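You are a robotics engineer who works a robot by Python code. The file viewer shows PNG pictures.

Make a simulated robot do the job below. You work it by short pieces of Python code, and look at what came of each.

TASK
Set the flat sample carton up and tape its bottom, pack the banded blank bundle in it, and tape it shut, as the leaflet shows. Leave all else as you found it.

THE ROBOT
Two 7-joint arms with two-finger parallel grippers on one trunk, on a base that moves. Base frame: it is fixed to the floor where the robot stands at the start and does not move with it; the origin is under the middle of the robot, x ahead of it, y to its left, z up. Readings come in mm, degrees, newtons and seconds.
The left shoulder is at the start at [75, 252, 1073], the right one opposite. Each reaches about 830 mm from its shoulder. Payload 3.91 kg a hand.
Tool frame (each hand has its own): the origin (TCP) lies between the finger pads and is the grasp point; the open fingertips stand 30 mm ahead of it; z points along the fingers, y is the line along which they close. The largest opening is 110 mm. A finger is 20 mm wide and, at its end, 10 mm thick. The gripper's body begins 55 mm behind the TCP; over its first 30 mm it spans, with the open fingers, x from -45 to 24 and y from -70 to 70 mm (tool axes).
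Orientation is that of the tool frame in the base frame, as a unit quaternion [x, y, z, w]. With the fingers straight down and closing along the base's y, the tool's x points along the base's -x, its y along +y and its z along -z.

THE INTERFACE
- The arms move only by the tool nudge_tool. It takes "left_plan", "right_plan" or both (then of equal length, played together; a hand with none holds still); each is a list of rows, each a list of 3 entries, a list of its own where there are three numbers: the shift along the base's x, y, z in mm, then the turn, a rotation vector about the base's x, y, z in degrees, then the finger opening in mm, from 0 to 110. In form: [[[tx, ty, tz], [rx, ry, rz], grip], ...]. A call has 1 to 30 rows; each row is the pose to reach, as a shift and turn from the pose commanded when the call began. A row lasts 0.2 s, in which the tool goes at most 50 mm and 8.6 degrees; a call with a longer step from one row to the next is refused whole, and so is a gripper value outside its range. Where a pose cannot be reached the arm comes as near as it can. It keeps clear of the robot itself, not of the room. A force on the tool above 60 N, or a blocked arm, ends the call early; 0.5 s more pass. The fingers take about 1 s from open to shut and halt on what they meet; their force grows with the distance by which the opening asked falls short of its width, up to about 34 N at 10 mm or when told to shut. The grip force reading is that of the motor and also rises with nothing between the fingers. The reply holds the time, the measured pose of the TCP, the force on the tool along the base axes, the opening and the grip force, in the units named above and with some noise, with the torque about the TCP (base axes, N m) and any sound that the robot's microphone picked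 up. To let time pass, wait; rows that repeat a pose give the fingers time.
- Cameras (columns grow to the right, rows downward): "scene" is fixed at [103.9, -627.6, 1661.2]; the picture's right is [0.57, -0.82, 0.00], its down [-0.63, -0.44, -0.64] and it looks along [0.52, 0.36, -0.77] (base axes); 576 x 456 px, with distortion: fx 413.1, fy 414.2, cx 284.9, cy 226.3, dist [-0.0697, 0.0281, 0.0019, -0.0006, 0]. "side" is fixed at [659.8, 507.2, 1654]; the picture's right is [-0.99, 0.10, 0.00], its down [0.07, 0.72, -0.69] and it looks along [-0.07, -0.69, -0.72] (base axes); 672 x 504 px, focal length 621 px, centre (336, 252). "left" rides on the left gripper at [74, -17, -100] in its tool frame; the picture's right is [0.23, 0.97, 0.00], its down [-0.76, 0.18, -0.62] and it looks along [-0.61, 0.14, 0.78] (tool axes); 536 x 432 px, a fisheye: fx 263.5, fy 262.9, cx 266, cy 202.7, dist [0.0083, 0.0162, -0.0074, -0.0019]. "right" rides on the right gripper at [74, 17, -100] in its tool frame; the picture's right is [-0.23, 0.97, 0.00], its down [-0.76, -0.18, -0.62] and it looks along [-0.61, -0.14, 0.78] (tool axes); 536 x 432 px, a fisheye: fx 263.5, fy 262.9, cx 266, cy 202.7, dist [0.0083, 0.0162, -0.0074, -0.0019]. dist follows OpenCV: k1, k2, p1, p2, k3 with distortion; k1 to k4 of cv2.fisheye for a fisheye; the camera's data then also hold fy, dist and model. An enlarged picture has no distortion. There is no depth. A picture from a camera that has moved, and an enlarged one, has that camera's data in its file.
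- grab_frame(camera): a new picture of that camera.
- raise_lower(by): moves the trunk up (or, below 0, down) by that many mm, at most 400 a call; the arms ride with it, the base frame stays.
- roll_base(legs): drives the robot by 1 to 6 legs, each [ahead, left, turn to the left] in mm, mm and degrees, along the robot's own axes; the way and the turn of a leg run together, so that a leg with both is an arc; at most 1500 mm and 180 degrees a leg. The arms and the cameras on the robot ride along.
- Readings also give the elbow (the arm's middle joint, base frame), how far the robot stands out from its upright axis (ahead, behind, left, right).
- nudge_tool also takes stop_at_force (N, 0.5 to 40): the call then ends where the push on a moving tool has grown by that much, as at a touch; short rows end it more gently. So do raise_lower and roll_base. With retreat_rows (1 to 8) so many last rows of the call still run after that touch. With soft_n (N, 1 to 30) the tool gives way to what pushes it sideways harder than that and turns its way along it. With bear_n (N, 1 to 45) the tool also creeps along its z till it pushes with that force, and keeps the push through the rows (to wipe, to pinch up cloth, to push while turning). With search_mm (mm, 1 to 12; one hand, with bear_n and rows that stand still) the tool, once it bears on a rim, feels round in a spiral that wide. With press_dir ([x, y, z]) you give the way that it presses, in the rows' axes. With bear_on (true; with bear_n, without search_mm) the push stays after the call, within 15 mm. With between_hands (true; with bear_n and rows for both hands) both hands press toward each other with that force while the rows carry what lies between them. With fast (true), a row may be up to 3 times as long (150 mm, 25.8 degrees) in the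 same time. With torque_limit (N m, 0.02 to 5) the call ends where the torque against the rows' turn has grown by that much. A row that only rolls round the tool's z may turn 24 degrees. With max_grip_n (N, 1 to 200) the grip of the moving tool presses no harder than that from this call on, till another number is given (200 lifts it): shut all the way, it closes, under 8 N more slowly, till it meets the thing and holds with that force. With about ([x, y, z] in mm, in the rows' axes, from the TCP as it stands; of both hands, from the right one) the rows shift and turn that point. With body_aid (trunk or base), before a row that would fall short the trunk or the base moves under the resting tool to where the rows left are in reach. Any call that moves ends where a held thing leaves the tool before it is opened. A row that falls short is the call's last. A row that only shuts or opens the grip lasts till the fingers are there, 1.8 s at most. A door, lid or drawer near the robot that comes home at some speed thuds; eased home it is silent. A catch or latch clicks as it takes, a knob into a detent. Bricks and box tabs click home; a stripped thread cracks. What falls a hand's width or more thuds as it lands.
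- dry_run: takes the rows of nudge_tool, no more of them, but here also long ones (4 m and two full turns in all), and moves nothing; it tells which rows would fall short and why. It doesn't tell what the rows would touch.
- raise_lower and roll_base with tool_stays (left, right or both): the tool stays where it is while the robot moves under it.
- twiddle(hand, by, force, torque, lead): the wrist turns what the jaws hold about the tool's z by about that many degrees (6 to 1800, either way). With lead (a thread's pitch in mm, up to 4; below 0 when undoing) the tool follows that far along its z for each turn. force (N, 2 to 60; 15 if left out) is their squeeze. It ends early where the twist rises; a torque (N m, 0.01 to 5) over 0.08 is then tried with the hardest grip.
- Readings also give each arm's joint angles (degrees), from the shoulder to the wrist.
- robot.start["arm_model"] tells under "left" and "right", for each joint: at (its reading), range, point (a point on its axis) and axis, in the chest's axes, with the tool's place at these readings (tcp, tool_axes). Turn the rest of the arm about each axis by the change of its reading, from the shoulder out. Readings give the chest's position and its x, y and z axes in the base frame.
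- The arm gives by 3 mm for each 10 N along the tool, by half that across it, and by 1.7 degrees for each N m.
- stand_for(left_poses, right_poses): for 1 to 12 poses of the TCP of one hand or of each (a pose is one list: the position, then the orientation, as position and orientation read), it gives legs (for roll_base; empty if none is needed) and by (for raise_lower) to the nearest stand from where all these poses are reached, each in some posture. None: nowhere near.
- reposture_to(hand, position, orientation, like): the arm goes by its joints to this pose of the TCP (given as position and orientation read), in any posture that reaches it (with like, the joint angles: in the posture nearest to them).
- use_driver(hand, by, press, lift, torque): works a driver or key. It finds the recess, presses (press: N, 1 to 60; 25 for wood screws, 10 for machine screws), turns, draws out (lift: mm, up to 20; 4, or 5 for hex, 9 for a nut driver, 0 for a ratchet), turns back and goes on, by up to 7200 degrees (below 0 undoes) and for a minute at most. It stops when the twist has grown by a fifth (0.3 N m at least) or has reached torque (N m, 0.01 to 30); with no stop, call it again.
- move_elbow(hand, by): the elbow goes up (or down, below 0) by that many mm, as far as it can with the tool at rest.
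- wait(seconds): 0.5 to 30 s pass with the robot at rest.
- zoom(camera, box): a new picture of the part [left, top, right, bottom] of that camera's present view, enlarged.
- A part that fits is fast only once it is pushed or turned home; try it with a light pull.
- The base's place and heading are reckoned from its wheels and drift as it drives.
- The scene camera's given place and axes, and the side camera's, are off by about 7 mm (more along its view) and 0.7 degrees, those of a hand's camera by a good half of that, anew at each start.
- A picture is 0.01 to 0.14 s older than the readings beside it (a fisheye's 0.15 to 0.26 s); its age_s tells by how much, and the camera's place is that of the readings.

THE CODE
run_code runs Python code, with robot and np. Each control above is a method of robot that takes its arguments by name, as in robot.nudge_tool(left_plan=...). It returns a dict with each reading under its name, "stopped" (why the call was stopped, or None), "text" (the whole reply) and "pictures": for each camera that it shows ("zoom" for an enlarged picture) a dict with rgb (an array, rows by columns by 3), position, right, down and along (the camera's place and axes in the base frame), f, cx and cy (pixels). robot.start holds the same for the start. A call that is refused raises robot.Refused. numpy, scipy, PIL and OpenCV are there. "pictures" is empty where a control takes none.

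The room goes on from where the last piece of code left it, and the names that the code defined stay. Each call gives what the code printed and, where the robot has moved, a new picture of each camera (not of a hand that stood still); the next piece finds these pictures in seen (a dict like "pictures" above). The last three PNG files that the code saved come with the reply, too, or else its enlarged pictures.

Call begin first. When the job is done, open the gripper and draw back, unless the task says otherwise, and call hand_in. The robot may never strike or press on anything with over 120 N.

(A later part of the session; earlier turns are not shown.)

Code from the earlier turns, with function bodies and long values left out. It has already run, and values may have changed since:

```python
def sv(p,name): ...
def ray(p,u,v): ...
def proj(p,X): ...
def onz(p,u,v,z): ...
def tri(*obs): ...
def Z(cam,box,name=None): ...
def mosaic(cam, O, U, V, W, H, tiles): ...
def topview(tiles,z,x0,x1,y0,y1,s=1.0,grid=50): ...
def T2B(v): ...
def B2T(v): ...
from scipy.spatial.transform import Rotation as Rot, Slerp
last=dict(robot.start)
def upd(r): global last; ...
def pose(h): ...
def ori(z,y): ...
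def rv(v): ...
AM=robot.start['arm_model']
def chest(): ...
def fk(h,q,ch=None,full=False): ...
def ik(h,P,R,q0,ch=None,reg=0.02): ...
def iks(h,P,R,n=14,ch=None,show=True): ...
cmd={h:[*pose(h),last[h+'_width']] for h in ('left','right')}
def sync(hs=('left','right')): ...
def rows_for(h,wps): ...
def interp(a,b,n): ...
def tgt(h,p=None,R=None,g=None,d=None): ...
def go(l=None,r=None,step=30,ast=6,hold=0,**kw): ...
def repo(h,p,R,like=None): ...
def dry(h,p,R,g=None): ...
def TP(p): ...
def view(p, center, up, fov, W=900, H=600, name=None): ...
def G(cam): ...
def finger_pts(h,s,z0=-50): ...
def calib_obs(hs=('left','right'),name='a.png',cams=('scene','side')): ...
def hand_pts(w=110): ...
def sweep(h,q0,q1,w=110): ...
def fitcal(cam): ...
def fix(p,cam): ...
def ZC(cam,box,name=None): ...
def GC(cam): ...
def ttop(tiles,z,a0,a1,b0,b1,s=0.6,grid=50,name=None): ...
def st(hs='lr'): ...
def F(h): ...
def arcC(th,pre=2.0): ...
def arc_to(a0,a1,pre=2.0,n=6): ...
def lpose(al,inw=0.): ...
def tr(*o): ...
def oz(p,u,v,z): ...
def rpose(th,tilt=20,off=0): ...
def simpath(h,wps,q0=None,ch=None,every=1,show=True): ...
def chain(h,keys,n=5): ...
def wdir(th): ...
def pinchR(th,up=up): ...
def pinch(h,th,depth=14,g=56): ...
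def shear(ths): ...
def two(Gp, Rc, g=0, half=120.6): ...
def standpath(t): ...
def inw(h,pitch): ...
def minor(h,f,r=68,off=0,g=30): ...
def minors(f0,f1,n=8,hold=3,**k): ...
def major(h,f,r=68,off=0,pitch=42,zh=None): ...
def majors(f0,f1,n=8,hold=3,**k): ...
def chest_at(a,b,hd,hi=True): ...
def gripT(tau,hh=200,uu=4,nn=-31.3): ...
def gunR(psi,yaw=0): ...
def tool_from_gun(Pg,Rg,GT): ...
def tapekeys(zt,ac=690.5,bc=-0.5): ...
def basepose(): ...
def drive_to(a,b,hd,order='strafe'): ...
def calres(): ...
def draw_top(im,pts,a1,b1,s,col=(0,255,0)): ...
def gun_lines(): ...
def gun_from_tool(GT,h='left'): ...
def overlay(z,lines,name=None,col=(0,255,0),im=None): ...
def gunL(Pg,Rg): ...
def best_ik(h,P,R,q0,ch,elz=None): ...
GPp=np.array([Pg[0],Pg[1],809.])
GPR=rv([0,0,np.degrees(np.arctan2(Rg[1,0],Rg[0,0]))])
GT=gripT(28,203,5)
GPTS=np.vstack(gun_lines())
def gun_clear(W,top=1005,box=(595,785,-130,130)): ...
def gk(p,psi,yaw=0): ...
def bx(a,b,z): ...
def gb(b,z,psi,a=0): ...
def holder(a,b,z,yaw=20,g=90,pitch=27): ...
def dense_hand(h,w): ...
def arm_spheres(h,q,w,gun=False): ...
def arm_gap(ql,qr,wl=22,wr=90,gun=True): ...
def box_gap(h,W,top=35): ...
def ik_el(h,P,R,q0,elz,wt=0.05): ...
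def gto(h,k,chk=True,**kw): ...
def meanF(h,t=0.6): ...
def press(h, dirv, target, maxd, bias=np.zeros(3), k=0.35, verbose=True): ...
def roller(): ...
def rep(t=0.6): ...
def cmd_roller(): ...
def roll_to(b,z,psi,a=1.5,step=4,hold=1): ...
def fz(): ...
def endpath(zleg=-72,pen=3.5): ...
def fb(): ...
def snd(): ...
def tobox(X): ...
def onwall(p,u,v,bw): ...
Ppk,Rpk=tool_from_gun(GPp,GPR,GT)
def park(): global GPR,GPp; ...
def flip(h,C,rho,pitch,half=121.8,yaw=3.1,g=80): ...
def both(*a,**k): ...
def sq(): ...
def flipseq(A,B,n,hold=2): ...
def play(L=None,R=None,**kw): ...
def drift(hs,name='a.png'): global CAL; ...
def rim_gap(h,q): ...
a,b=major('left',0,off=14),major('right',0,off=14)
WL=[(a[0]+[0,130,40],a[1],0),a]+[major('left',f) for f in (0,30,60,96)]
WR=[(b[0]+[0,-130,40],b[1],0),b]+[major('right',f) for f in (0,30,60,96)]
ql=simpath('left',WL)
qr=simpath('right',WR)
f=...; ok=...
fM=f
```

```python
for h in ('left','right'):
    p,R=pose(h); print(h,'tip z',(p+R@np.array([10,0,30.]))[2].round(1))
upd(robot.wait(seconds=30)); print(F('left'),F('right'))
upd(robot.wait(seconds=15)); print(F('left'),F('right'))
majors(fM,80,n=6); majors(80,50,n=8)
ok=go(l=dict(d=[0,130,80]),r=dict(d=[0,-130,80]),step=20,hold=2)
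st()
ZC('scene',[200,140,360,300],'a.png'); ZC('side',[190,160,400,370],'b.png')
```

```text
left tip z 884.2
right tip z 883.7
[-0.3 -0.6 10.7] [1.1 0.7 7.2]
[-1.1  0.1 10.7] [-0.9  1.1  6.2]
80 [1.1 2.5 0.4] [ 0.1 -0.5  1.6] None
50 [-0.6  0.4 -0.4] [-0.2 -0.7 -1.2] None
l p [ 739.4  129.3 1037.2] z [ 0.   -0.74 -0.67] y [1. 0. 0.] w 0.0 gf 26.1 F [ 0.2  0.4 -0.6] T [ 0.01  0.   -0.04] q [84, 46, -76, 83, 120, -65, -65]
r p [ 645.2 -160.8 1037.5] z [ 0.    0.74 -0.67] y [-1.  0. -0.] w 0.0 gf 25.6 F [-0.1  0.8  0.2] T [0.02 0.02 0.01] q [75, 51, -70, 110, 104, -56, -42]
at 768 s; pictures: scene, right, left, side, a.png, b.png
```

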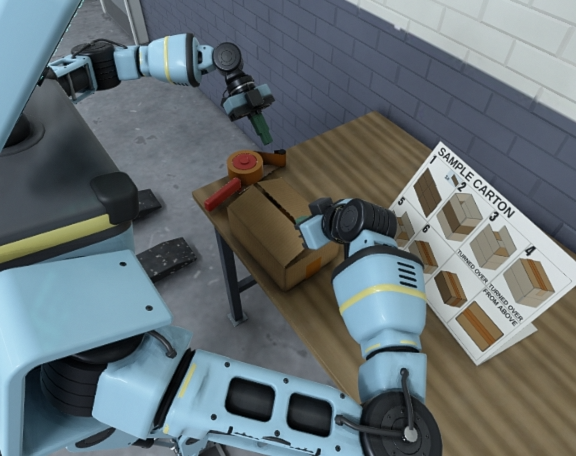

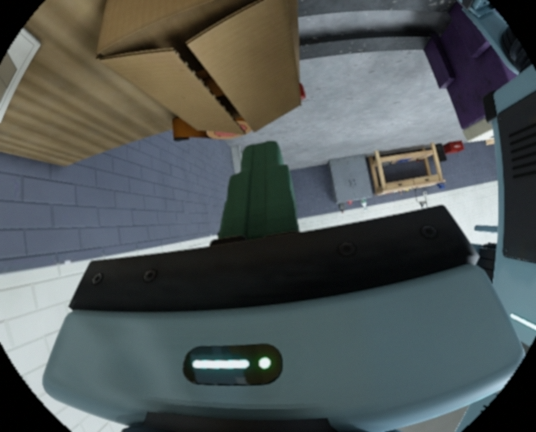

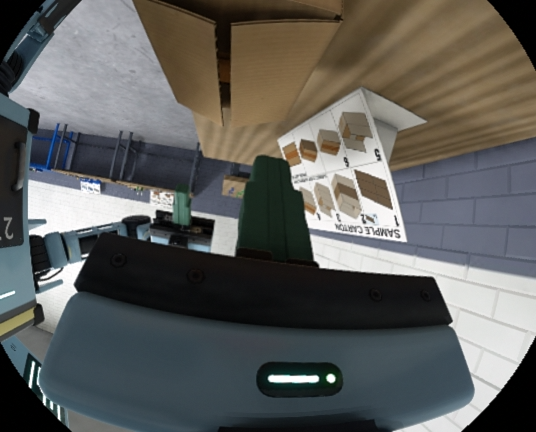

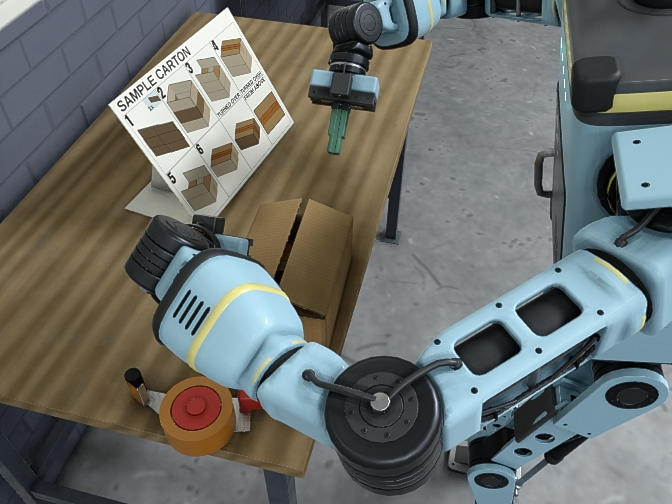

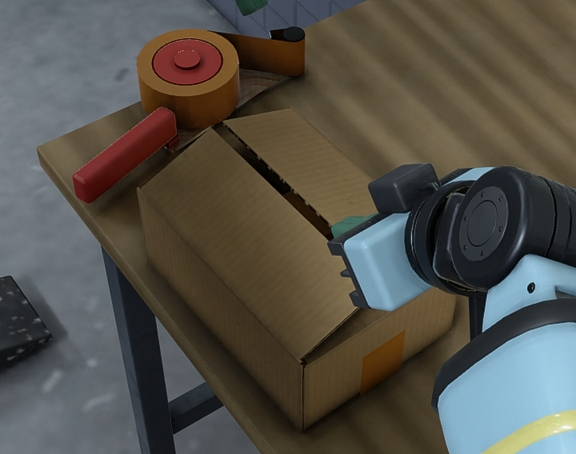

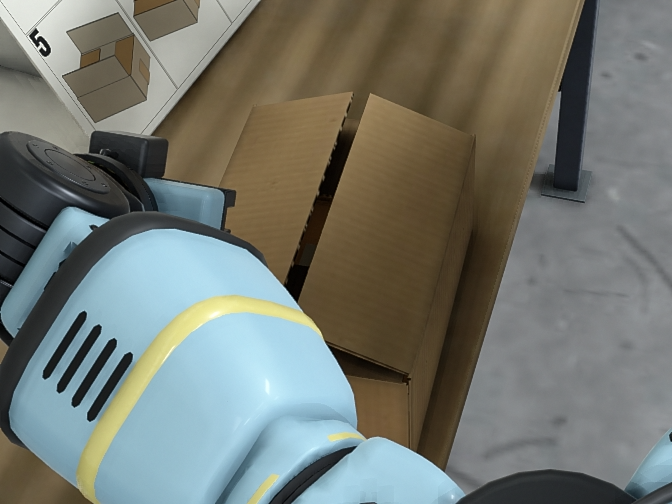

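```python
ok=go(l=dict(p=[760,360,1060],R=inw('left',35),g=30),r=dict(p=[700,-170,1070],R=inw('right',35),g=30),step=25,hold=2)
st()
drive_to(160,-160,0); st()
```

```text
l p [ 760.4  358.  1057.5] z [ 0.   -0.82 -0.58] y [ 1.  0. -0.] w 29.8 gf 0.0 F [-0.5  0.5 -0.1] T [ 0.01 -0.02  0.01] q [85, 49, -66, 42, 129, -97, -97]
r p [ 700.1 -169.4 1070.8] z [-0.    0.82 -0.58] y [-1. -0.  0.] w 30.1 gf 0.2 F [0.2 0.6 0.5] T [ 0.   -0.01  0.  ] q [76, 46, -65, 97, 115, -60, -53]
(np.float64(160.07029572037717), np.float64(-164.9000619405311), 0.8000000000000007) None
l p [ 707.1  246.8 1056.9] z [ 0.   -0.82 -0.58] y [ 1.  0. -0.] w 29.8 gf 0.1 F [ 0.7 -0.9  0.6] T [ 0.   -0.01  0.01] q [85, 49, -66, 42, 129, -97, -97]
r p [ 646.1 -281.4 1070.1] z [-0.    0.82 -0.57] y [-1. -0.  0.] w 30.1 gf 0.1 F [ 0.4  0.1 -0.6] T [-0.02  0.03  0.01] q [76, 47, -65, 97, 115, -60, -53]
at 773 s; pictures: scene, right, left, side
```

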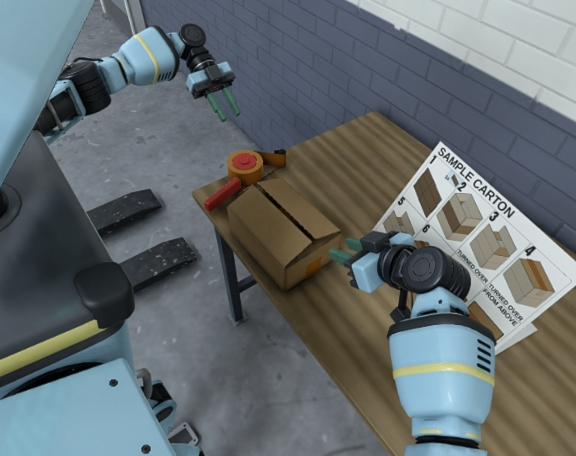

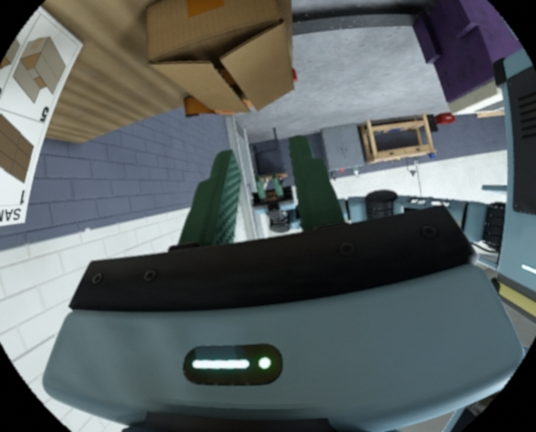

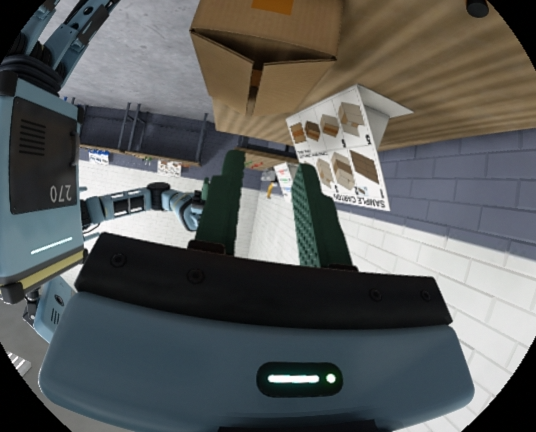

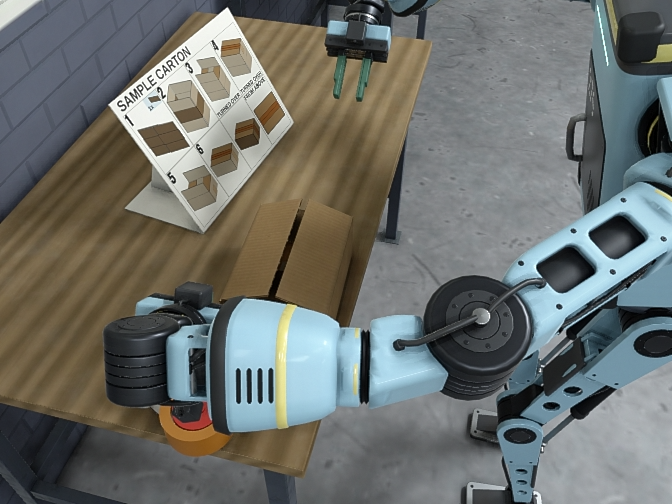

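```python
DR=drift(('left','right'),name='c.png')
def boxL(c,yaw,zt=882.5):
    Rb=rv([0,0,yaw]);L=[]
    P=lambda a,b,z: np.array([c[0],c[1],0])+Rb@np.array([a,b,0.])+[0,0,z]
    for z in (780.5,zt): L.append([P(-88,-121.5,z),P(88,-121.5,z),P(88,121.5,z),P(-88,121.5,z),P(-88,-121.5,z)])
    for a in (-88,88):
        for b in (-121.5,121.5): L.append([P(a,b,780.5),P(a,b,zt)])
    L.append([P(0,-121.5,780),P(0,-121.5,zt)]);L.append([P(0,121.5,780),P(0,121.5,zt)])
    return L
z1=ZC('scene',[200,140,360,300],'a.png'); z2=ZC('side',[190,160,400,370],'b.png')
overlay(z1,boxL((694,-14),1.5)+gunL(GPp,GPR),'a.png');overlay(z2,boxL((694,-14),1.5),'b.png')
print(GPp,Ppk,Rpk)
```

```text
scene left -1 shift mm [-1.8 -1.3] err 0.08 True
scene left 1 shift mm [-0.9 -1.8] err 0.09 True
scene right -1 shift mm [ 3.1 -5.3] err 0.19 True
scene right 1 shift mm [ 3.  -3.9] err 0.08 True
side left -1 shift mm [-24.8 -12.7] err 0.99 False
side left 1 shift mm [ 3.1 -5.5] err 0.99 False
side right -1 shift mm [-14.5   4.9] err 0.06 True
side right 1 shift mm [-13.2   5.5] err 0.06 True
scene [-0.8  2.1  2.1]
scene [0.3 1.8 2.5]
scene [2.5 2.5 2.8]
scene [1.6 1.9 1.8]
side [1.8 0.3 0.1]
side [ 0.8  0.3 -0.2]
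seen minus reckoned [1.5 2.9 0. ]
[878.93 243.23 809.  ] [675.21 220.01 814.  ] [[ 0.85  0.26  0.45]
 [ 0.23 -0.97  0.12]
 [ 0.47  0.   -0.88]]
at 773 s; pictures: c.png, a.png, b.png
```

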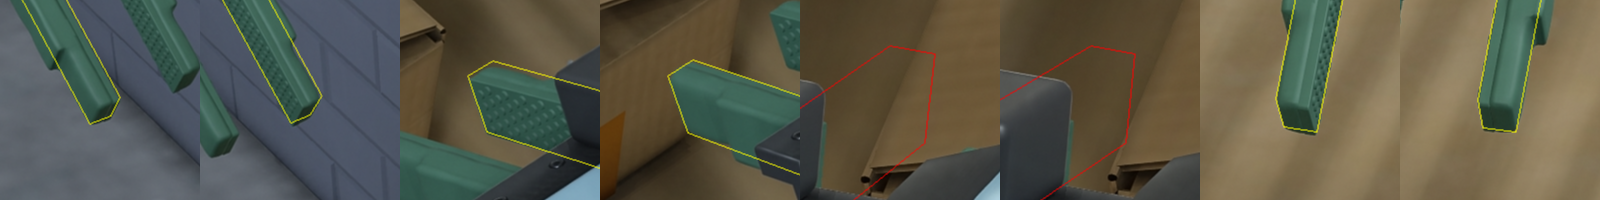

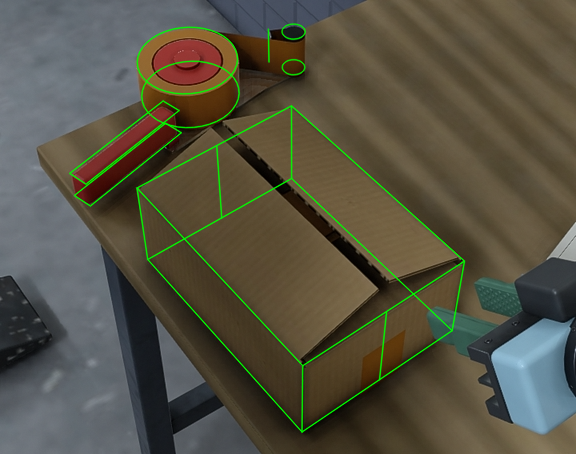

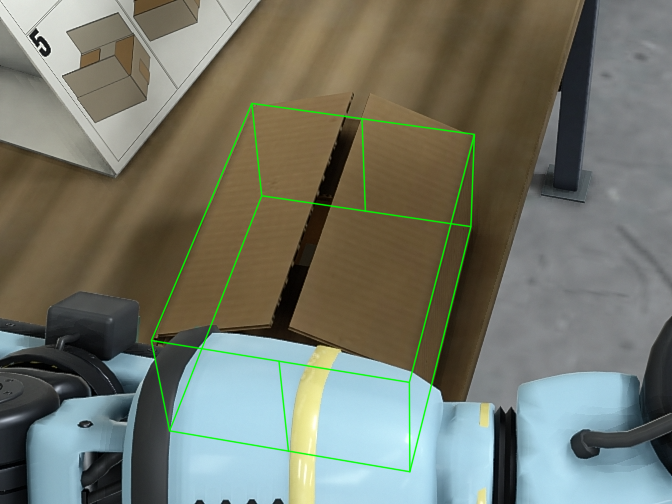

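```python
BX=dict(c=np.array([692.,-16.8,0]),yaw=1.5,zt=884.5)
GPq=GPp-DR
Ppk,Rpk=tool_from_gun(GPq,GPR,GT); print(Ppk)
sync()
k1=(np.array([640,250,1000.]),Rpk,46);k2=(Ppk-70*Rpk[:,2],Rpk,46);k3=(Ppk,Rpk,46)
print(np.degrees(Rot.from_matrix(Rpk@cmd['left'][1].T).magnitude()))
W=interp(cmd['left'],k1,12)+interp(k1,k2,4)+interp(k2,k3,3)
qs=simpath('left',W,every=2); print(box_gap('left',W))
print(last['left_elbow'] if 'left_elbow' in last else [k for k in last])
```

```text
[673.1  219.08 814.  ]
107.28225402581444
0 e0 m20 [86, 50, -68, 47, 125, -95, -101] el [ 403.  329. 1186.]
2 e0 m24 [87, 54, -71, 59, 116, -91, -108] el [ 387.  344. 1194.]
4 e0 m29 [87, 58, -73, 71, 106, -86, -113] el [ 369.  359. 1200.]
6 e0 m34 [87, 63, -75, 84, 95, -81, -116] el [ 350.  372. 1204.]
8 e0 m39 [87, 67, -78, 96, 81, -76, -118] el [ 329.  384. 1206.]
10 e0 m37 [85, 70, -80, 107, 66, -71, -120] el [ 309.  393. 1206.]
12 e0 m33 [81, 70, -83, 111, 53, -66, -117] el [ 307.  393. 1194.]
14 e0 m36 [75, 65, -86, 108, 46, -61, -111] el [ 324.  380. 1168.]
16 e0 m44 [71, 60, -88, 100, 41, -56, -109] el [ 340.  363. 1144.]
18 e0 m54 [69, 55, -89, 90, 41, -51, -111] el [ 356.  345. 1124.]
26
[491.5, 173.5, 1180.3]
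at 773 s; pictures: none, as the robot has not moved
```

```python
ok=gto('left',k1,step=25,hold=1) and gto('left',k2,step=20,hold=2)
st('l')
zl=G('left'); overlay(zl,gunL(GPq,GPR),'c.png')
z1=ZC('scene',[170,120,330,260],'a.png'); z2=ZC('side',[110,300,380,480],'b.png')
```

```text
l p [641.5 210.  876.4] z [ 0.45  0.12 -0.88] y [ 0.25 -0.97  0.  ] w 46.2 gf 0.0 F [-0.1 -0.1  0.3] T [ 0.03 -0.02  0.  ] q [72, 62, -87, 105, 42, -59, -109]
at 779 s; pictures: scene, left, side, c.png, a.png, b.png
```

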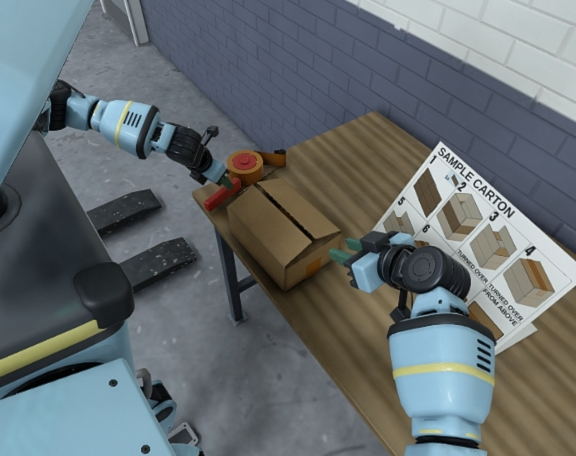

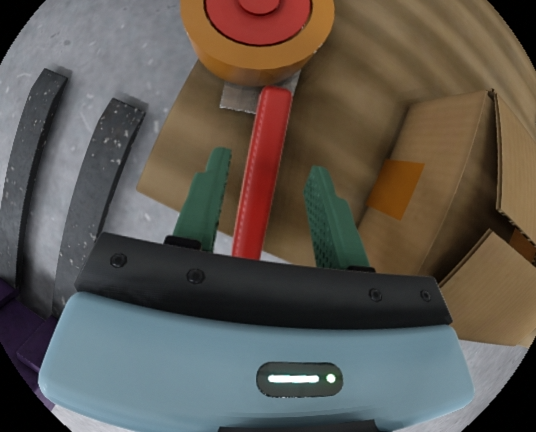

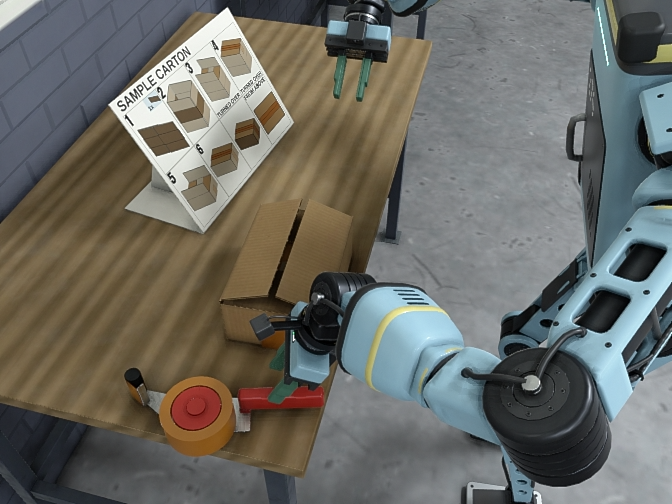

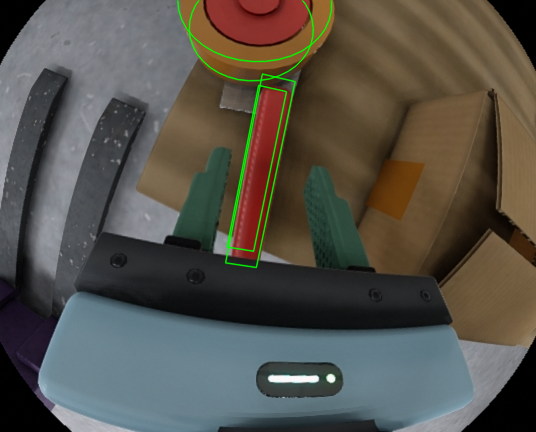

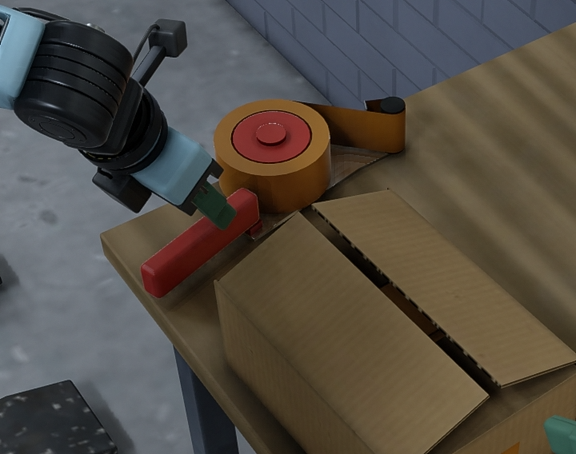

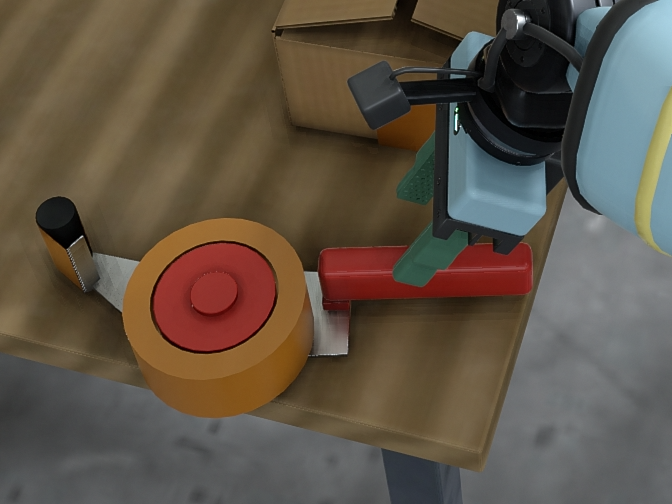

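```python
ok=gto('left',k3,step=10,hold=2); st('l')
go(l=dict(g=0),hold=4); st('l')
print(gun_from_tool(GT)[0])
go(l=dict(d=[0,0,15]),step=5,hold=1); st('l')
ok=go(l=dict(d=[0,10,90]),step=15,hold=1) and go(l=dict(p=[660,300,1000]),step=20,hold=2)
st('l')
zl=G('left'); overlay(zl,gunL(*gun_from_tool(GT)),'c.png')
z2=ZC('side',[110,280,400,500],'b.png')
```

```text
l p [672.5 218.8 814.1] z [ 0.45  0.12 -0.88] y [ 0.25 -0.97  0.  ] w 46.2 gf 0.1 F [ 0.5 -0.  -0.4] T [-0.01 -0.03 -0.01] q [68, 55, -88, 90, 41, -51, -112]
l p [672.7 218.7 814.3] z [ 0.46  0.12 -0.88] y [ 0.25 -0.97 -0.  ] w 21.6 gf 33.6 F [-0.7 -0.1 -0.6] T [-0.04 -0.46  0.08] q [68, 55, -88, 90, 40, -51, -111]
[877.03 239.32 809.79]
l p [671.7 220.6 829.7] z [ 0.45  0.12 -0.88] y [ 0.25 -0.97 -0.  ] w 21.6 gf 33.5 F [-0.6 -0.1 -5. ] T [-0.16  0.31 -0.01] q [69, 56, -87, 92, 42, -53, -112]
l p [ 659.4  301.8 1000.4] z [ 0.45  0.12 -0.88] y [ 0.25 -0.97  0.  ] w 21.7 gf 34.2 F [ 0.4 -0.1 -4.2] T [-0.17  0.33 -0.03] q [84, 74, -81, 103, 62, -64, -130]
at 787 s; pictures: scene, left, side, c.png, b.png
```

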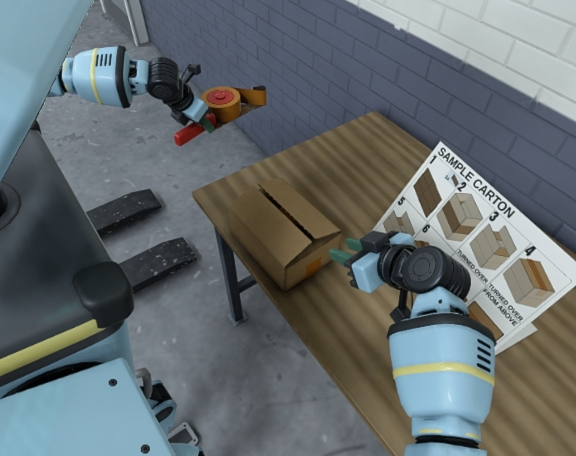

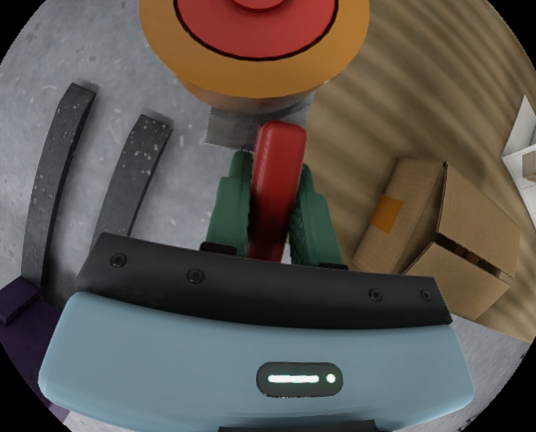

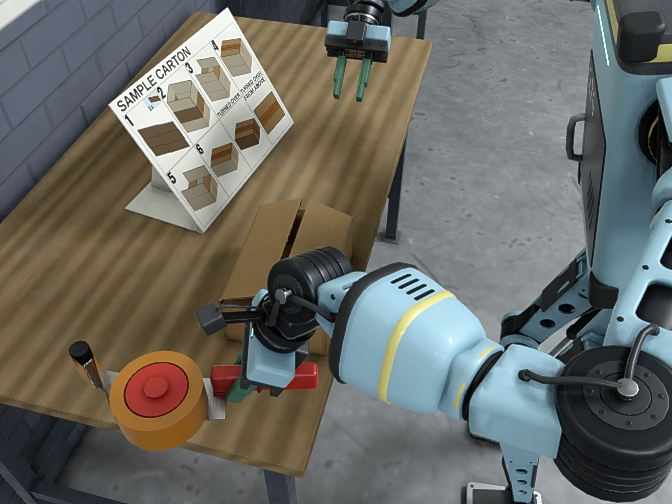

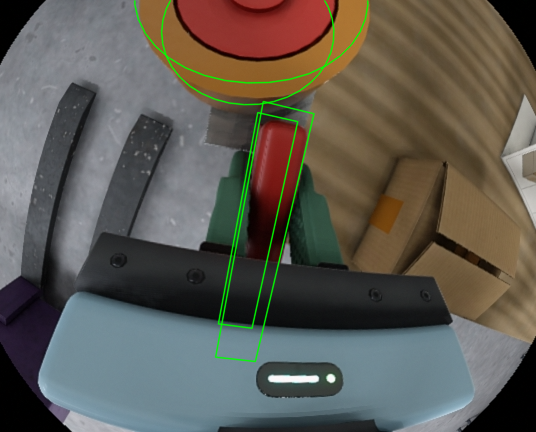

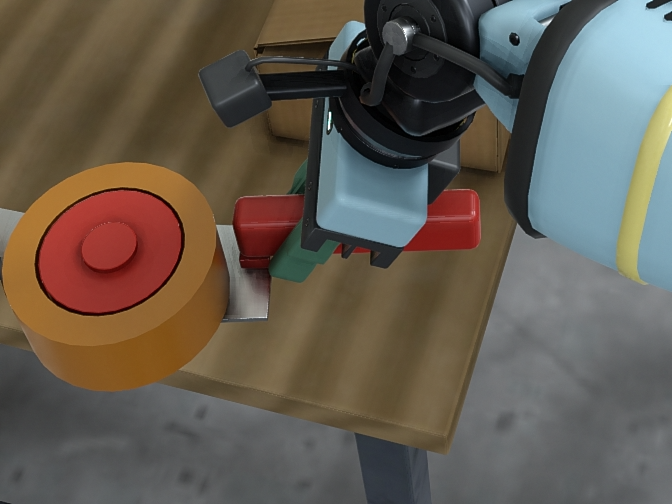

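```python
sync()
H0=holder(0,50,45,20,90,24); Rh=H0[1]; print(H0[0])
rw=(np.array([520,-240,860.]),Rh,90)
r0=(np.array([560,-290,960.]),rv([0,0,35])@Rh,60)
WR=interp(cmd['right'],r0,6)+interp(r0,rw,6)
qr=simpath('right',WR,every=3); print('box',box_gap('right',WR))
r1=(np.array([535,-150,915.]),Rh,90);r2=(np.array([560,-10,955.]),Rh,90)
WR2=interp(rw,r1,3)+interp(r1,r2,3)+interp(r2,H0,3)+[holder(0,50,0,20,90,24)]
qr2=simpath('right',WR2,q0=qr[-1],every=3); print('box',box_gap('right',WR2[:-1]))
l1=(np.array([680,230,1120.]),gk([0,0,0],165)[1],0); l2=gk([693,100,1060],100)
WL=interp(cmd['left'],l1,8)+interp(l1,l2,8)
ql=simpath('left',WL,every=3); print(gun_clear(WL,top=920))
```

```text
[668.98  24.63 950.84]
0 e0 m40 [72, 51, -65, 104, 111, -51, -49] el [ 393. -653. 1137.]
3 e0 m25 [60, 59, -69, 119, 86, -25, -25] el [ 337. -685. 1120.]
6 e0 m17 [24, 51, -44, 127, 34, -28, 10] el [ 252. -658. 1023.]
9 e0 m18 [3, 28, -34, 126, 1, -37, 18] el [ 160. -557.  940.]
11 e0 m23 [-7, 12, -30, 121, -18, -34, 20] el [  99. -470.  922.]
box 85
0 e0 m23 [-6, 7, -33, 121, -20, -39, 18] el [ 108. -442.  916.]
3 e0 m14 [1, -9, -41, 115, -31, -48, 16] el [ 143. -341.  917.]
6 e0 m0 [15, -23, -44, 94, -40, -50, 25] el [ 219. -265.  944.]
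9 e0 m1 [32, -22, -44, 70, -39, -42, 42] el [ 303. -270.  965.]
box 16
0 e0 m37 [82, 77, -79, 107, 59, -57, -115] el [ 276.  408. 1210.]
3 e0 m25 [73, 80, -73, 119, 26, -47, -51] el [ 251.  414. 1208.]
6 e0 m19 [64, 71, -66, 125, -5, -71, 1] el [ 289.  396. 1168.]
9 e0 m17 [67, 57, -57, 127, 1, -90, 15] el [ 349.  358. 1140.]
12 e0 m15 [73, 44, -48, 126, 15, -100, 26] el [ 408.  307. 1134.]
15 e0 m9 [77, 30, -40, 122, 22, -106, 39] el [ 457.  241. 1138.]
119.01131476242502
at 787 s; pictures: none, as the robot has not moved
```

```python
def mar(h,q):
    rg=np.array(AM[h]['range']);return round(np.minimum(q-rg[:,0],rg[:,1]-q).min())
print(AM['left']['range'])
Hc=holder(0,50,0,20,90,24); Hd=holder(-63,10,-2,12,70,24)
QR={}
for ez in (965,985,1010,1040,1080):
    o=ik_el('right',Hc[0],Hc[1],qr2[-1],ez); q=o[0] if isinstance(o,tuple) else o
    QR[ez]=q; print(ez,q.round(),mar('right',q),fk('right',q,None,True)[2][3].round())
```

```text
[[-66.0, 170.0], [-23.0, 147.0], [-147.0, 147.0], [2.0, 144.0], [-164.0, 164.0], [-115.0, 115.0], [-172.0, 172.0]]
965 [ 36. -18. -51.  70. -36. -46.  49.] 5 [ 326. -288.  967.]
985 [ 47. -12. -67.  70. -28. -53.  63.] 11 [ 374. -317.  985.]
1010 [ 55.  -9. -79.  70. -21. -57.  74.] 14 [ 409. -330. 1010.]
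1040 [ 64.  -8. -90.  70. -14. -59.  84.] 15 [ 437. -334. 1040.]
1080 [  73.   -9. -103.   70.   -6.  -61.   96.] 14 [ 463. -329. 1080.]
at 787 s; pictures: none, as the robot has not moved
```

```python
PS=[(-170,40,105),(-150,-52,105),(-130,-52,105),(-125,10,101),(-74,8,97),(0,8,84),(90,9,68),(116,9,50),(138,-19,31),(127,-56,31),(132,-56,51)]
qd=ik_el('right',Hd[0],Hd[1],QR[1010],1010)[0]; print('Hd',qd.round(),mar('right',qd))
for ez in (1150,1220,1290):
    q=ql[-1];print('left elbow',ez)
    for p in PS:
        k=gb(*p);q,e=ik_el('left',k[0],k[1],q,ez)
        Pg=bx(0,p[0],p[1]);Rg=gunR(p[2],BX['yaw'])
        zmin=min((Pg+GPTS@Rg.T)[:,2].min(),(k[0]+dense_hand('left',22)@k[1].T)[:,2].min())
        gaps=[arm_gap(q,QR[z])[0] for z in (985,1010,1040)] if p[0]<=-74 else [arm_gap(q,qd,22,70)[0]]
        print(p,'e%.0f'%e,'m',mar('left',q),q.round().astype(int).tolist(),'elz %.0f'%fk('left',q,None,True)[2][3][2],'gaps',gaps,'zmin %.0f'%zmin)
```

```text
Hd [ 58.  -4. -91.  85. -20. -77.  86.] 19
left elbow 1150
(-170, 40, 105) e0 m 13 [84, -10, -79, 82, 6, -101, 67] elz 1150 gaps [58, 58, 47] zmin 912
(-150, -52, 105) e0 m 17 [86, -6, -96, 82, 13, -95, 83] elz 1150 gaps [36, 21, -7] zmin 820
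(-130, -52, 105) e0 m 20 [87, -3, -97, 86, 13, -95, 83] elz 1150 gaps [32, 19, -6] zmin 820
(-125, 10, 101) e0 m 15 [86, 2, -84, 95, 11, -100, 76] elz 1150 gaps [60, 50, 28] zmin 882
(-74, 8, 97) e0 m 17 [85, 14, -83, 106, 12, -98, 79] elz 1150 gaps [35, 35, 25] zmin 880
(0, 8, 84) e0 m 22 [82, 38, -77, 122, 16, -84, 84] elz 1150 gaps [24] zmin 880
(90, 9, 68) e0 m 19 [63, 65, -57, 125, 24, -54, 84] elz 1150 gaps [44] zmin 881
(116, 9, 50) e0 m 28 [35, 74, -32, 116, 36, -26, 84] elz 1150 gaps [60] zmin 881
(138, -19, 31) e0 m 46 [28, 75, -39, 98, 21, 8, 112] elz 1150 gaps [85] zmin 853
(127, -56, 31) e0 m 49 [42, 75, -59, 95, 57, 13, 76] elz 1150 gaps [88] zmin 816
(132, -56, 51) e0 m 33 [39, 74, -47, 111, 15, -17, 102] elz 1150 gaps [66] zmin 816
left elbow 1220
(-170, 40, 105) e0 m 14 [99, -9, -94, 82, 25, -97, 81] elz 1220 gaps [108, 79, 47] zmin 912
(-150, -52, 105) e0 m 13 [100, -10, -112, 82, 30, -89, 97] elz 1220 gaps [55, 26, -7] zmin 820
(-130, -52, 105) e0 m 17 [100, -6, -112, 86, 29, -90, 97] elz 1220 gaps [50, 21, -6] zmin 820
(-125, 10, 101) e0 m 20 [99, 2, -98, 95, 25, -95, 89] elz 1220 gaps [73, 50, 28] zmin 882
(-74, 8, 97) e0 m 22 [99, 14, -98, 106, 23, -93, 92] elz 1220 gaps [35, 35, 25] zmin 880
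(0, 8, 84) e0 m 22 [98, 39, -96, 122, 20, -80, 98] elz 1220 gaps [24] zmin 880
(90, 9, 68) e0 m 19 [95, 68, -94, 125, 20, -49, 101] elz 1220 gaps [44] zmin 881
(116, 9, 50) e0 m 28 [90, 80, -96, 116, 12, -20, 118] elz 1220 gaps [60] zmin 881
(138, -19, 31) e0 m 25 [99, 79, -122, 98, 77, 21, 67] elz 1220 gaps [85] zmin 853
(127, -56, 31) e0 m 13 [102, 72, -134, 95, 87, 30, 61] elz 1220 gaps [88] zmin 816
(132, -56, 51) e0 m 9 [97, 77, -115, 111, 155, 19, -26] elz 1220 gaps [66] zmin 816
left elbow 1290
(-170, 40, 105) e0 m 11 [112, -12, -109, 82, 42, -89, 94] elz 1290 gaps [108, 79, 47] zmin 912
(-150, -52, 105) e0 m 5 [114, -18, -129, 82, 48, -78, 111] elz 1290 gaps [55, 26, -7] zmin 820
(-130, -52, 105) e0 m 9 [114, -14, -128, 86, 45, -80, 111] elz 1290 gaps [50, 21, -6] zmin 820
(-125, 10, 101) e0 m 21 [112, -2, -112, 95, 38, -87, 102] elz 1290 gaps [73, 50, 28] zmin 882
(-74, 8, 97) e0 m 28 [112, 10, -112, 106, 33, -87, 105] elz 1290 gaps [35, 35, 25] zmin 880
(0, 8, 84) e0 m 22 [114, 35, -114, 122, 24, -74, 111] elz 1290 gaps [24] zmin 880
(90, 9, 68) e0 m 17 [125, 63, -130, 125, 13, -45, 120] elz 1290 gaps [44] zmin 881
(116, 9, 50) e0 m 5 [130, 75, -142, 116, -11, -20, 149] elz 1269 gaps [60] zmin 881
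(138, -19, 31) e0 m 5 [115, 75, -142, 98, 84, 26, 65] elz 1240 gaps [85] zmin 853
(127, -56, 31) e0 m 5 [108, 70, -142, 95, 89, 33, 61] elz 1230 gaps [88] zmin 816
(132, -56, 51) e0 m 5 [119, 72, -142, 111, 142, 23, -7] elz 1255 gaps [66] zmin 816
at 787 s; pictures: none, as the robot has not moved
```

```python
ok=go(l=dict(d=[0,0,60]),step=20,hold=1)
print([ (k,last[k]) for k in last if 'chest' in k or 'trunk' in k or 'stands' in k])
upd(robot.raise_lower(by=-85)); sync(); st(); print(last['stopped'])
print([ (k,last[k]) for k in last if 'chest' in k or 'trunk' in k or 'stands' in k]); print(basepose())
QR={}
for ez in (880,900,930,960,990):
    q=ik_el('right',Hc[0],Hc[1],qr2[-1],ez)[0]
    QR[ez]=q; print(ez,q.round(),mar('right',q),fk('right',q,None,True)[2][3].round())
qd=ik_el('right',Hd[0],Hd[1],QR[930],930)[0]; print('Hd',qd.round(),mar('right',qd))
for ez in (1140,1200):
    q=ql[-1];print('left elbow',ez)
    for p in PS:
        k=gb(*p);q,e=ik_el('left',k[0],k[1],q,ez)
        gaps=[arm_gap(q,QR[z])[0] for z in (900,930,960,990)] if p[0]<=-74 else [arm_gap(q,qd,22,70)[0]]
        print(p,'e%.0f'%e,'m',mar('left',q),q.round().astype(int).tolist(),'elz %.0f'%fk('left',q,None,True)[2][3][2],'gaps',gaps)
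```

```text
[('trunk travel left (down, up)', [-495.0, 20.0]), ('stands out', [541.0, 280.0, 633.0, 553.0]), ('chest position', [98.3, -206.2, 1245.0]), ('chest axes', [[0.9279, -0.3112, -0.2054], [0.318, 0.9481, -0.0002], [0.1948, -0.0651, 0.9787]])]
l p [658.3 300.3 976.1] z [ 0.46  0.12 -0.88] y [ 0.25 -0.97 -0.  ] w 21.7 gf 33.5 F [ 0.1 -0.3 -4.3] T [-0.19  0.3   0.03] q [73, 78, -42, 114, 64, -79, -133]
r p [ 646.  -281.7  985.9] z [-0.    0.82 -0.58] y [-1.  0.  0.] w 30.1 gf 0.1 F [ 0.1 -0.6 -0.7] T [ 0.03 -0.01 -0.04] q [70, 40, -36, 108, 98, -75, -41]
None
[('trunk travel left (down, up)', [-410.0, 105.0]), ('stands out', [541.0, 287.0, 646.0, 534.0]), ('chest position', [139.3, -221.0, 1154.7]), ('chest axes', [[0.853, -0.2862, -0.4364], [0.318, 0.9481, -0.0001], [0.4138, -0.1387, 0.8997]])]
(np.float64(159.9467495177415), np.float64(-165.15449530275845), 0.8000000000000007)
880 [ 56. -14. -61.  89. -26. -67.  47.] 9 [ 396. -308.  880.]
900 [ 64. -10. -68.  89. -20. -71.  56.] 13 [ 433. -327.  900.]
930 [ 73.  -7. -77.  89. -14. -74.  66.] 16 [ 468. -340.  930.]
960 [ 81.  -6. -85.  89.  -8. -76.  75.] 17 [ 493. -346.  960.]
990 [ 88.  -6. -91.  89.  -3. -76.  82.] 17 [ 512. -348.  990.]
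Hd [ 75.  -4. -87. 102. -16. -93.  77.] 19
left elbow 1140
(-170, 40, 105) e0 m 5 [116, -10, -81, 90, 26, -110, 73] elz 1152 gaps [63, 63, 63, 39]
(-150, -52, 105) e0 m 11 [115, -6, -96, 94, 29, -104, 88] elz 1140 gaps [37, 19, -7, -29]
(-130, -52, 105) e0 m 10 [115, -2, -96, 98, 29, -105, 88] elz 1140 gaps [35, 16, -9, -27]
(-125, 10, 101) e0 m 6 [114, 2, -84, 103, 27, -109, 80] elz 1140 gaps [57, 57, 43, 20]
(-74, 8, 97) e0 m 8 [114, 14, -83, 115, 28, -107, 83] elz 1140 gaps [35, 35, 35, 25]
(0, 8, 84) e0 m 13 [113, 40, -79, 131, 32, -93, 89] elz 1140 gaps [24]
(90, 9, 68) e0 m 9 [110, 73, -77, 135, 39, -59, 89] elz 1140 gaps [44]
(116, 9, 50) e0 m 17 [67, 89, -42, 127, 46, -28, 90] elz 1141 gaps [60]
(138, -19, 31) e0 m 31 [103, 93, -96, 113, 47, 5, 98] elz 1140 gaps [85]
(127, -56, 31) e0 m 32 [19, 91, -19, 112, 82, 11, 61] elz 1139 gaps [88]
(132, -56, 51) e0 m 19 [94, 89, -82, 125, 25, -21, 105] elz 1137 gaps [66]
left elbow 1200
(-170, 40, 105) e0 m 10 [125, -9, -90, 90, 38, -105, 82] elz 1200 gaps [103, 99, 69, 39]
(-150, -52, 105) e0 m 15 [127, -8, -107, 94, 41, -97, 98] elz 1200 gaps [51, 19, -7, -29]
(-130, -52, 105) e0 m 18 [127, -5, -107, 98, 40, -97, 98] elz 1200 gaps [42, 16, -9, -27]
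(-125, 10, 101) e0 m 12 [126, 2, -94, 103, 38, -103, 91] elz 1200 gaps [75, 64, 43, 20]
(-74, 8, 97) e0 m 14 [126, 14, -93, 115, 38, -101, 93] elz 1200 gaps [35, 35, 35, 25]
(0, 8, 84) e0 m 13 [128, 40, -95, 131, 37, -86, 99] elz 1200 gaps [24]
(90, 9, 68) e0 m 9 [147, 72, -118, 135, 37, -52, 100] elz 1200 gaps [44]
(116, 9, 50) e0 m 5 [165, 89, -141, 127, 45, -27, 92] elz 1150 gaps [60]
(138, -19, 31) e0 m 31 [18, 102, -20, 113, 83, 17, 68] elz 1200 gaps [85]
(127, -56, 31) e0 m 32 [-4, 104, -7, 112, 93, 25, 59] elz 1200 gaps [88]
(132, -56, 51) e0 m 5 [4, 108, -3, 125, 159, 20, -18] elz 1229 gaps [66]
at 790 s; pictures: scene, right, left, side
```

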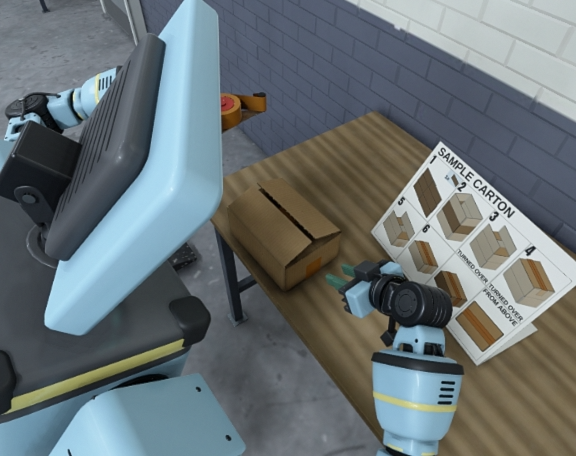

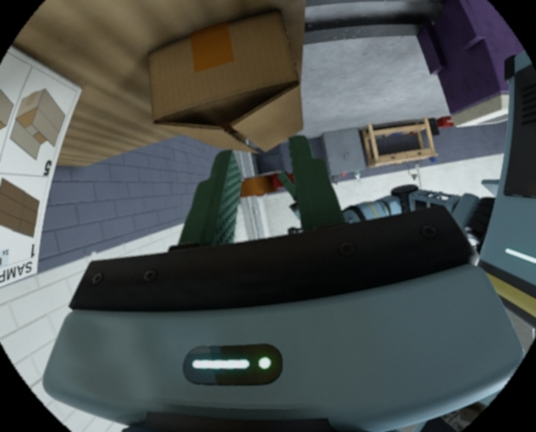

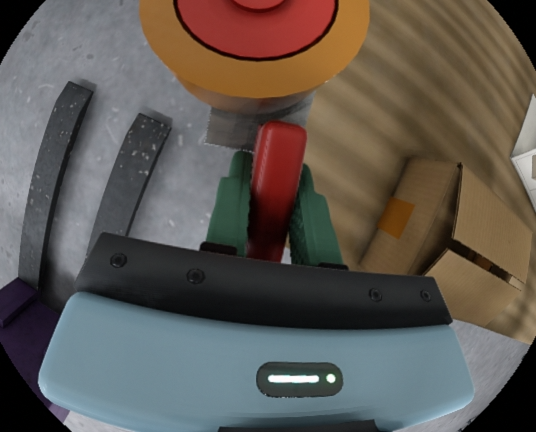

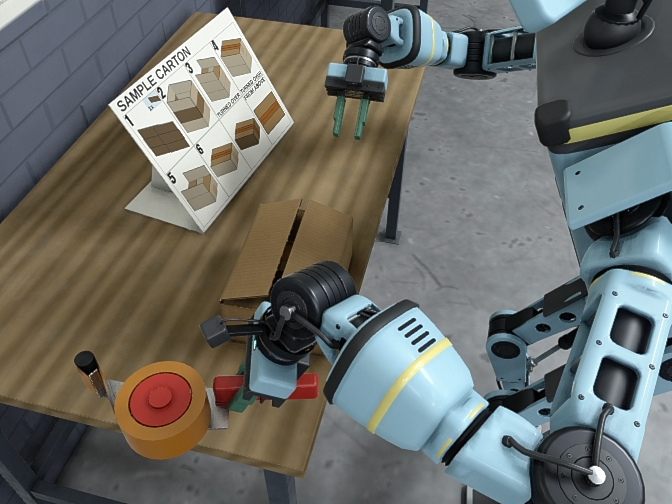

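```python
upd(robot.raise_lower(by=85)); sync(); st(); print(last['stopped'])
print([ (k,last[k]) for k in last if 'chest' in k or 'trunk' in k])
rw=(np.array([540,-220,880.]),Rh,90)
ok=gto('right',r0,step=25) and gto('right',rw,step=25,hold=2); st('r'); print(B2T(last['right_elbow']))
WL=interp(cmd['left'],l1,8)+interp(l1,l2,8)
ql=simpath('left',WL,every=3); print(gun_clear(WL,top=920),[arm_gap(q,np.array(last['right_joint angles']))[0] for q in ql[::3]])
```

```text
l p [ 659.9  302.8 1057.1] z [ 0.45  0.12 -0.88] y [ 0.26 -0.97  0.  ] w 21.6 gf 33.9 F [ 0.4 -0.8 -2.8] T [-0.16  0.28 -0.02] q [59, 68, -39, 104, 60, -82, -138]
r p [ 647.8 -280.6 1068.8] z [-0.    0.82 -0.57] y [-1. -0.  0.] w 30.1 gf 0.1 F [-0.5 -0.6  1.4] T [-0.05 -0.02  0.01] q [56, 33, -32, 97, 95, -81, -47]
None
[('trunk travel left (down, up)', [-495.0, 20.0]), ('chest position', [98.7, -206.5, 1245.2]), ('chest axes', [[0.9274, -0.3112, -0.2078], [0.318, 0.9481, -0.0004], [0.1971, -0.0657, 0.9782]])]
r p [ 537.6 -221.9  883.7] z [ 0.85  0.34 -0.41] y [-0.37  0.93  0.  ] w 90.1 gf 0.0 F [ 0.   0.2 -0.4] T [-0.    0.01 -0.01] q [-5, 6, -29, 121, -15, -39, 12]
[ 111.14 -436.78  913.6 ]
0 e0 m36 [54, 71, -36, 108, 59, -73, -124] el [ 275.  398. 1165.]
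3 e0 m24 [34, 71, -22, 120, 33, -56, -71] el [ 243.  401. 1145.]
6 e0 m19 [27, 45, -12, 125, -7, -68, -36] el [ 264.  319. 1017.]
9 e0 m17 [38, 25, -13, 127, -15, -84, -26] el [333. 225. 981.]
12 e0 m15 [50, 9, -12, 126, -13, -100, -18] el [ 403.  136. 1002.]
15 e0 m6 [60, -7, -10, 122, -14, -109, -6] el [ 443.   48. 1045.]
123.6967457810664 [430, 395, 340, 304, 255, 182]
at 797 s; pictures: scene, right, left, side
```

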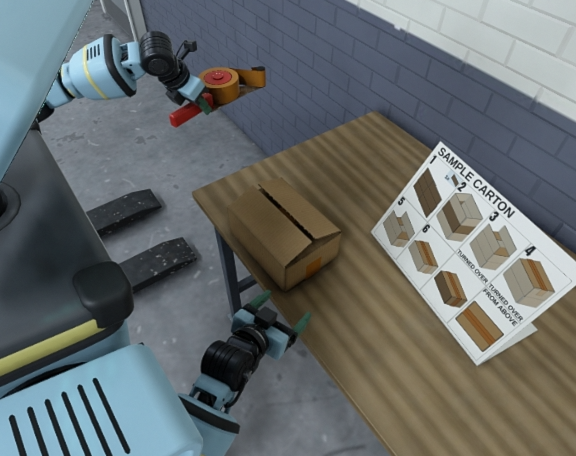

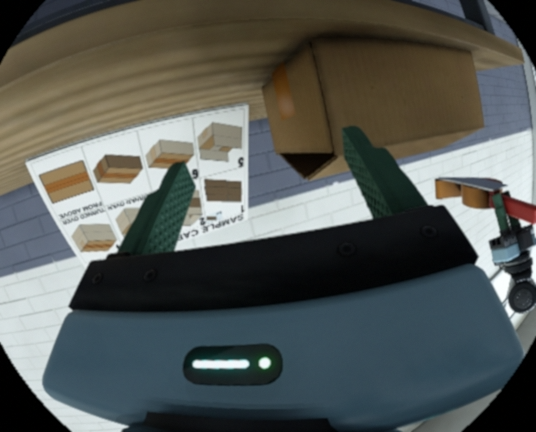

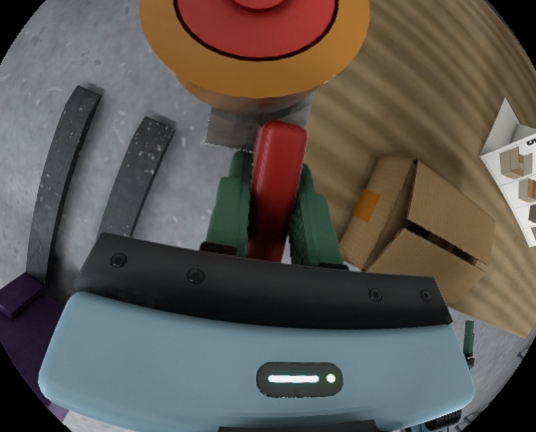

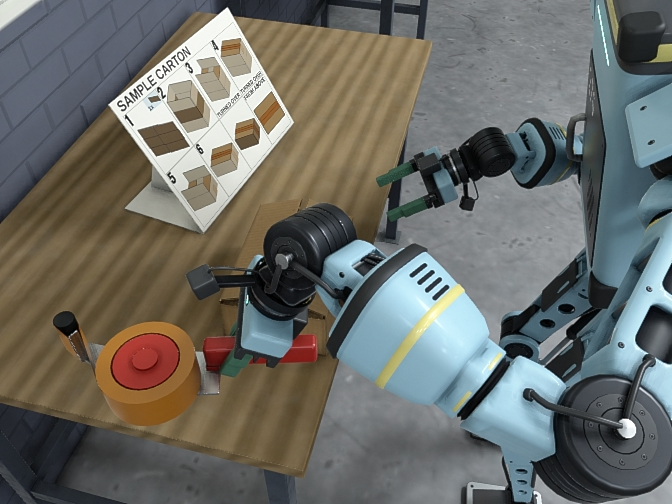

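```python
upd(robot.move_elbow(hand='left',by=50)); sync(['left']); cmd['left'][2]=0; st('l'); print(B2T(last['left_elbow']))
WL=interp(cmd['left'],l1,8)+interp(l1,l2,8)
ql=simpath('left',WL,every=3)
ok=go(l=dict(p=l1[0],R=l1[1],g=0),step=25,ast=5,hold=1); st('l'); print(B2T(last['left_elbow']))
```

```text
l p [ 659.5  301.9 1060.5] z [ 0.46  0.12 -0.88] y [ 0.25 -0.97  0.  ] w 21.6 gf 33.8 F [-0.  -0.2 -4.1] T [-0.2   0.32  0.02] q [82, 74, -68, 105, 66, -74, -134]
[ 288.9   402.49 1210.9 ]
0 e0 m35 [79, 77, -66, 109, 63, -65, -119] el [ 273.  408. 1212.]
3 e0 m23 [69, 81, -63, 121, 32, -50, -57] el [ 248.  414. 1209.]
6 e0 m19 [58, 70, -57, 125, -5, -71, -3] el [ 286.  394. 1156.]
9 e0 m17 [61, 55, -50, 127, 0, -90, 11] el [ 347.  351. 1118.]
12 e0 m14 [68, 41, -41, 127, 12, -101, 20] el [ 409.  292. 1110.]
15 e0 m7 [74, 25, -35, 122, 18, -108, 33] el [ 460.  219. 1116.]
l p [ 680.7  229.6 1118.9] z [ 0.88  0.45 -0.12] y [0.   0.26 0.97] w 21.6 gf 33.4 F [ 0.3  0.3 -4.1] T [-0.36  0.03 -0.03] q [59, 64, -59, 124, -12, -82, 9]
[ 311.16  376.12 1135.9 ]
at 804 s; pictures: scene, left, side
```

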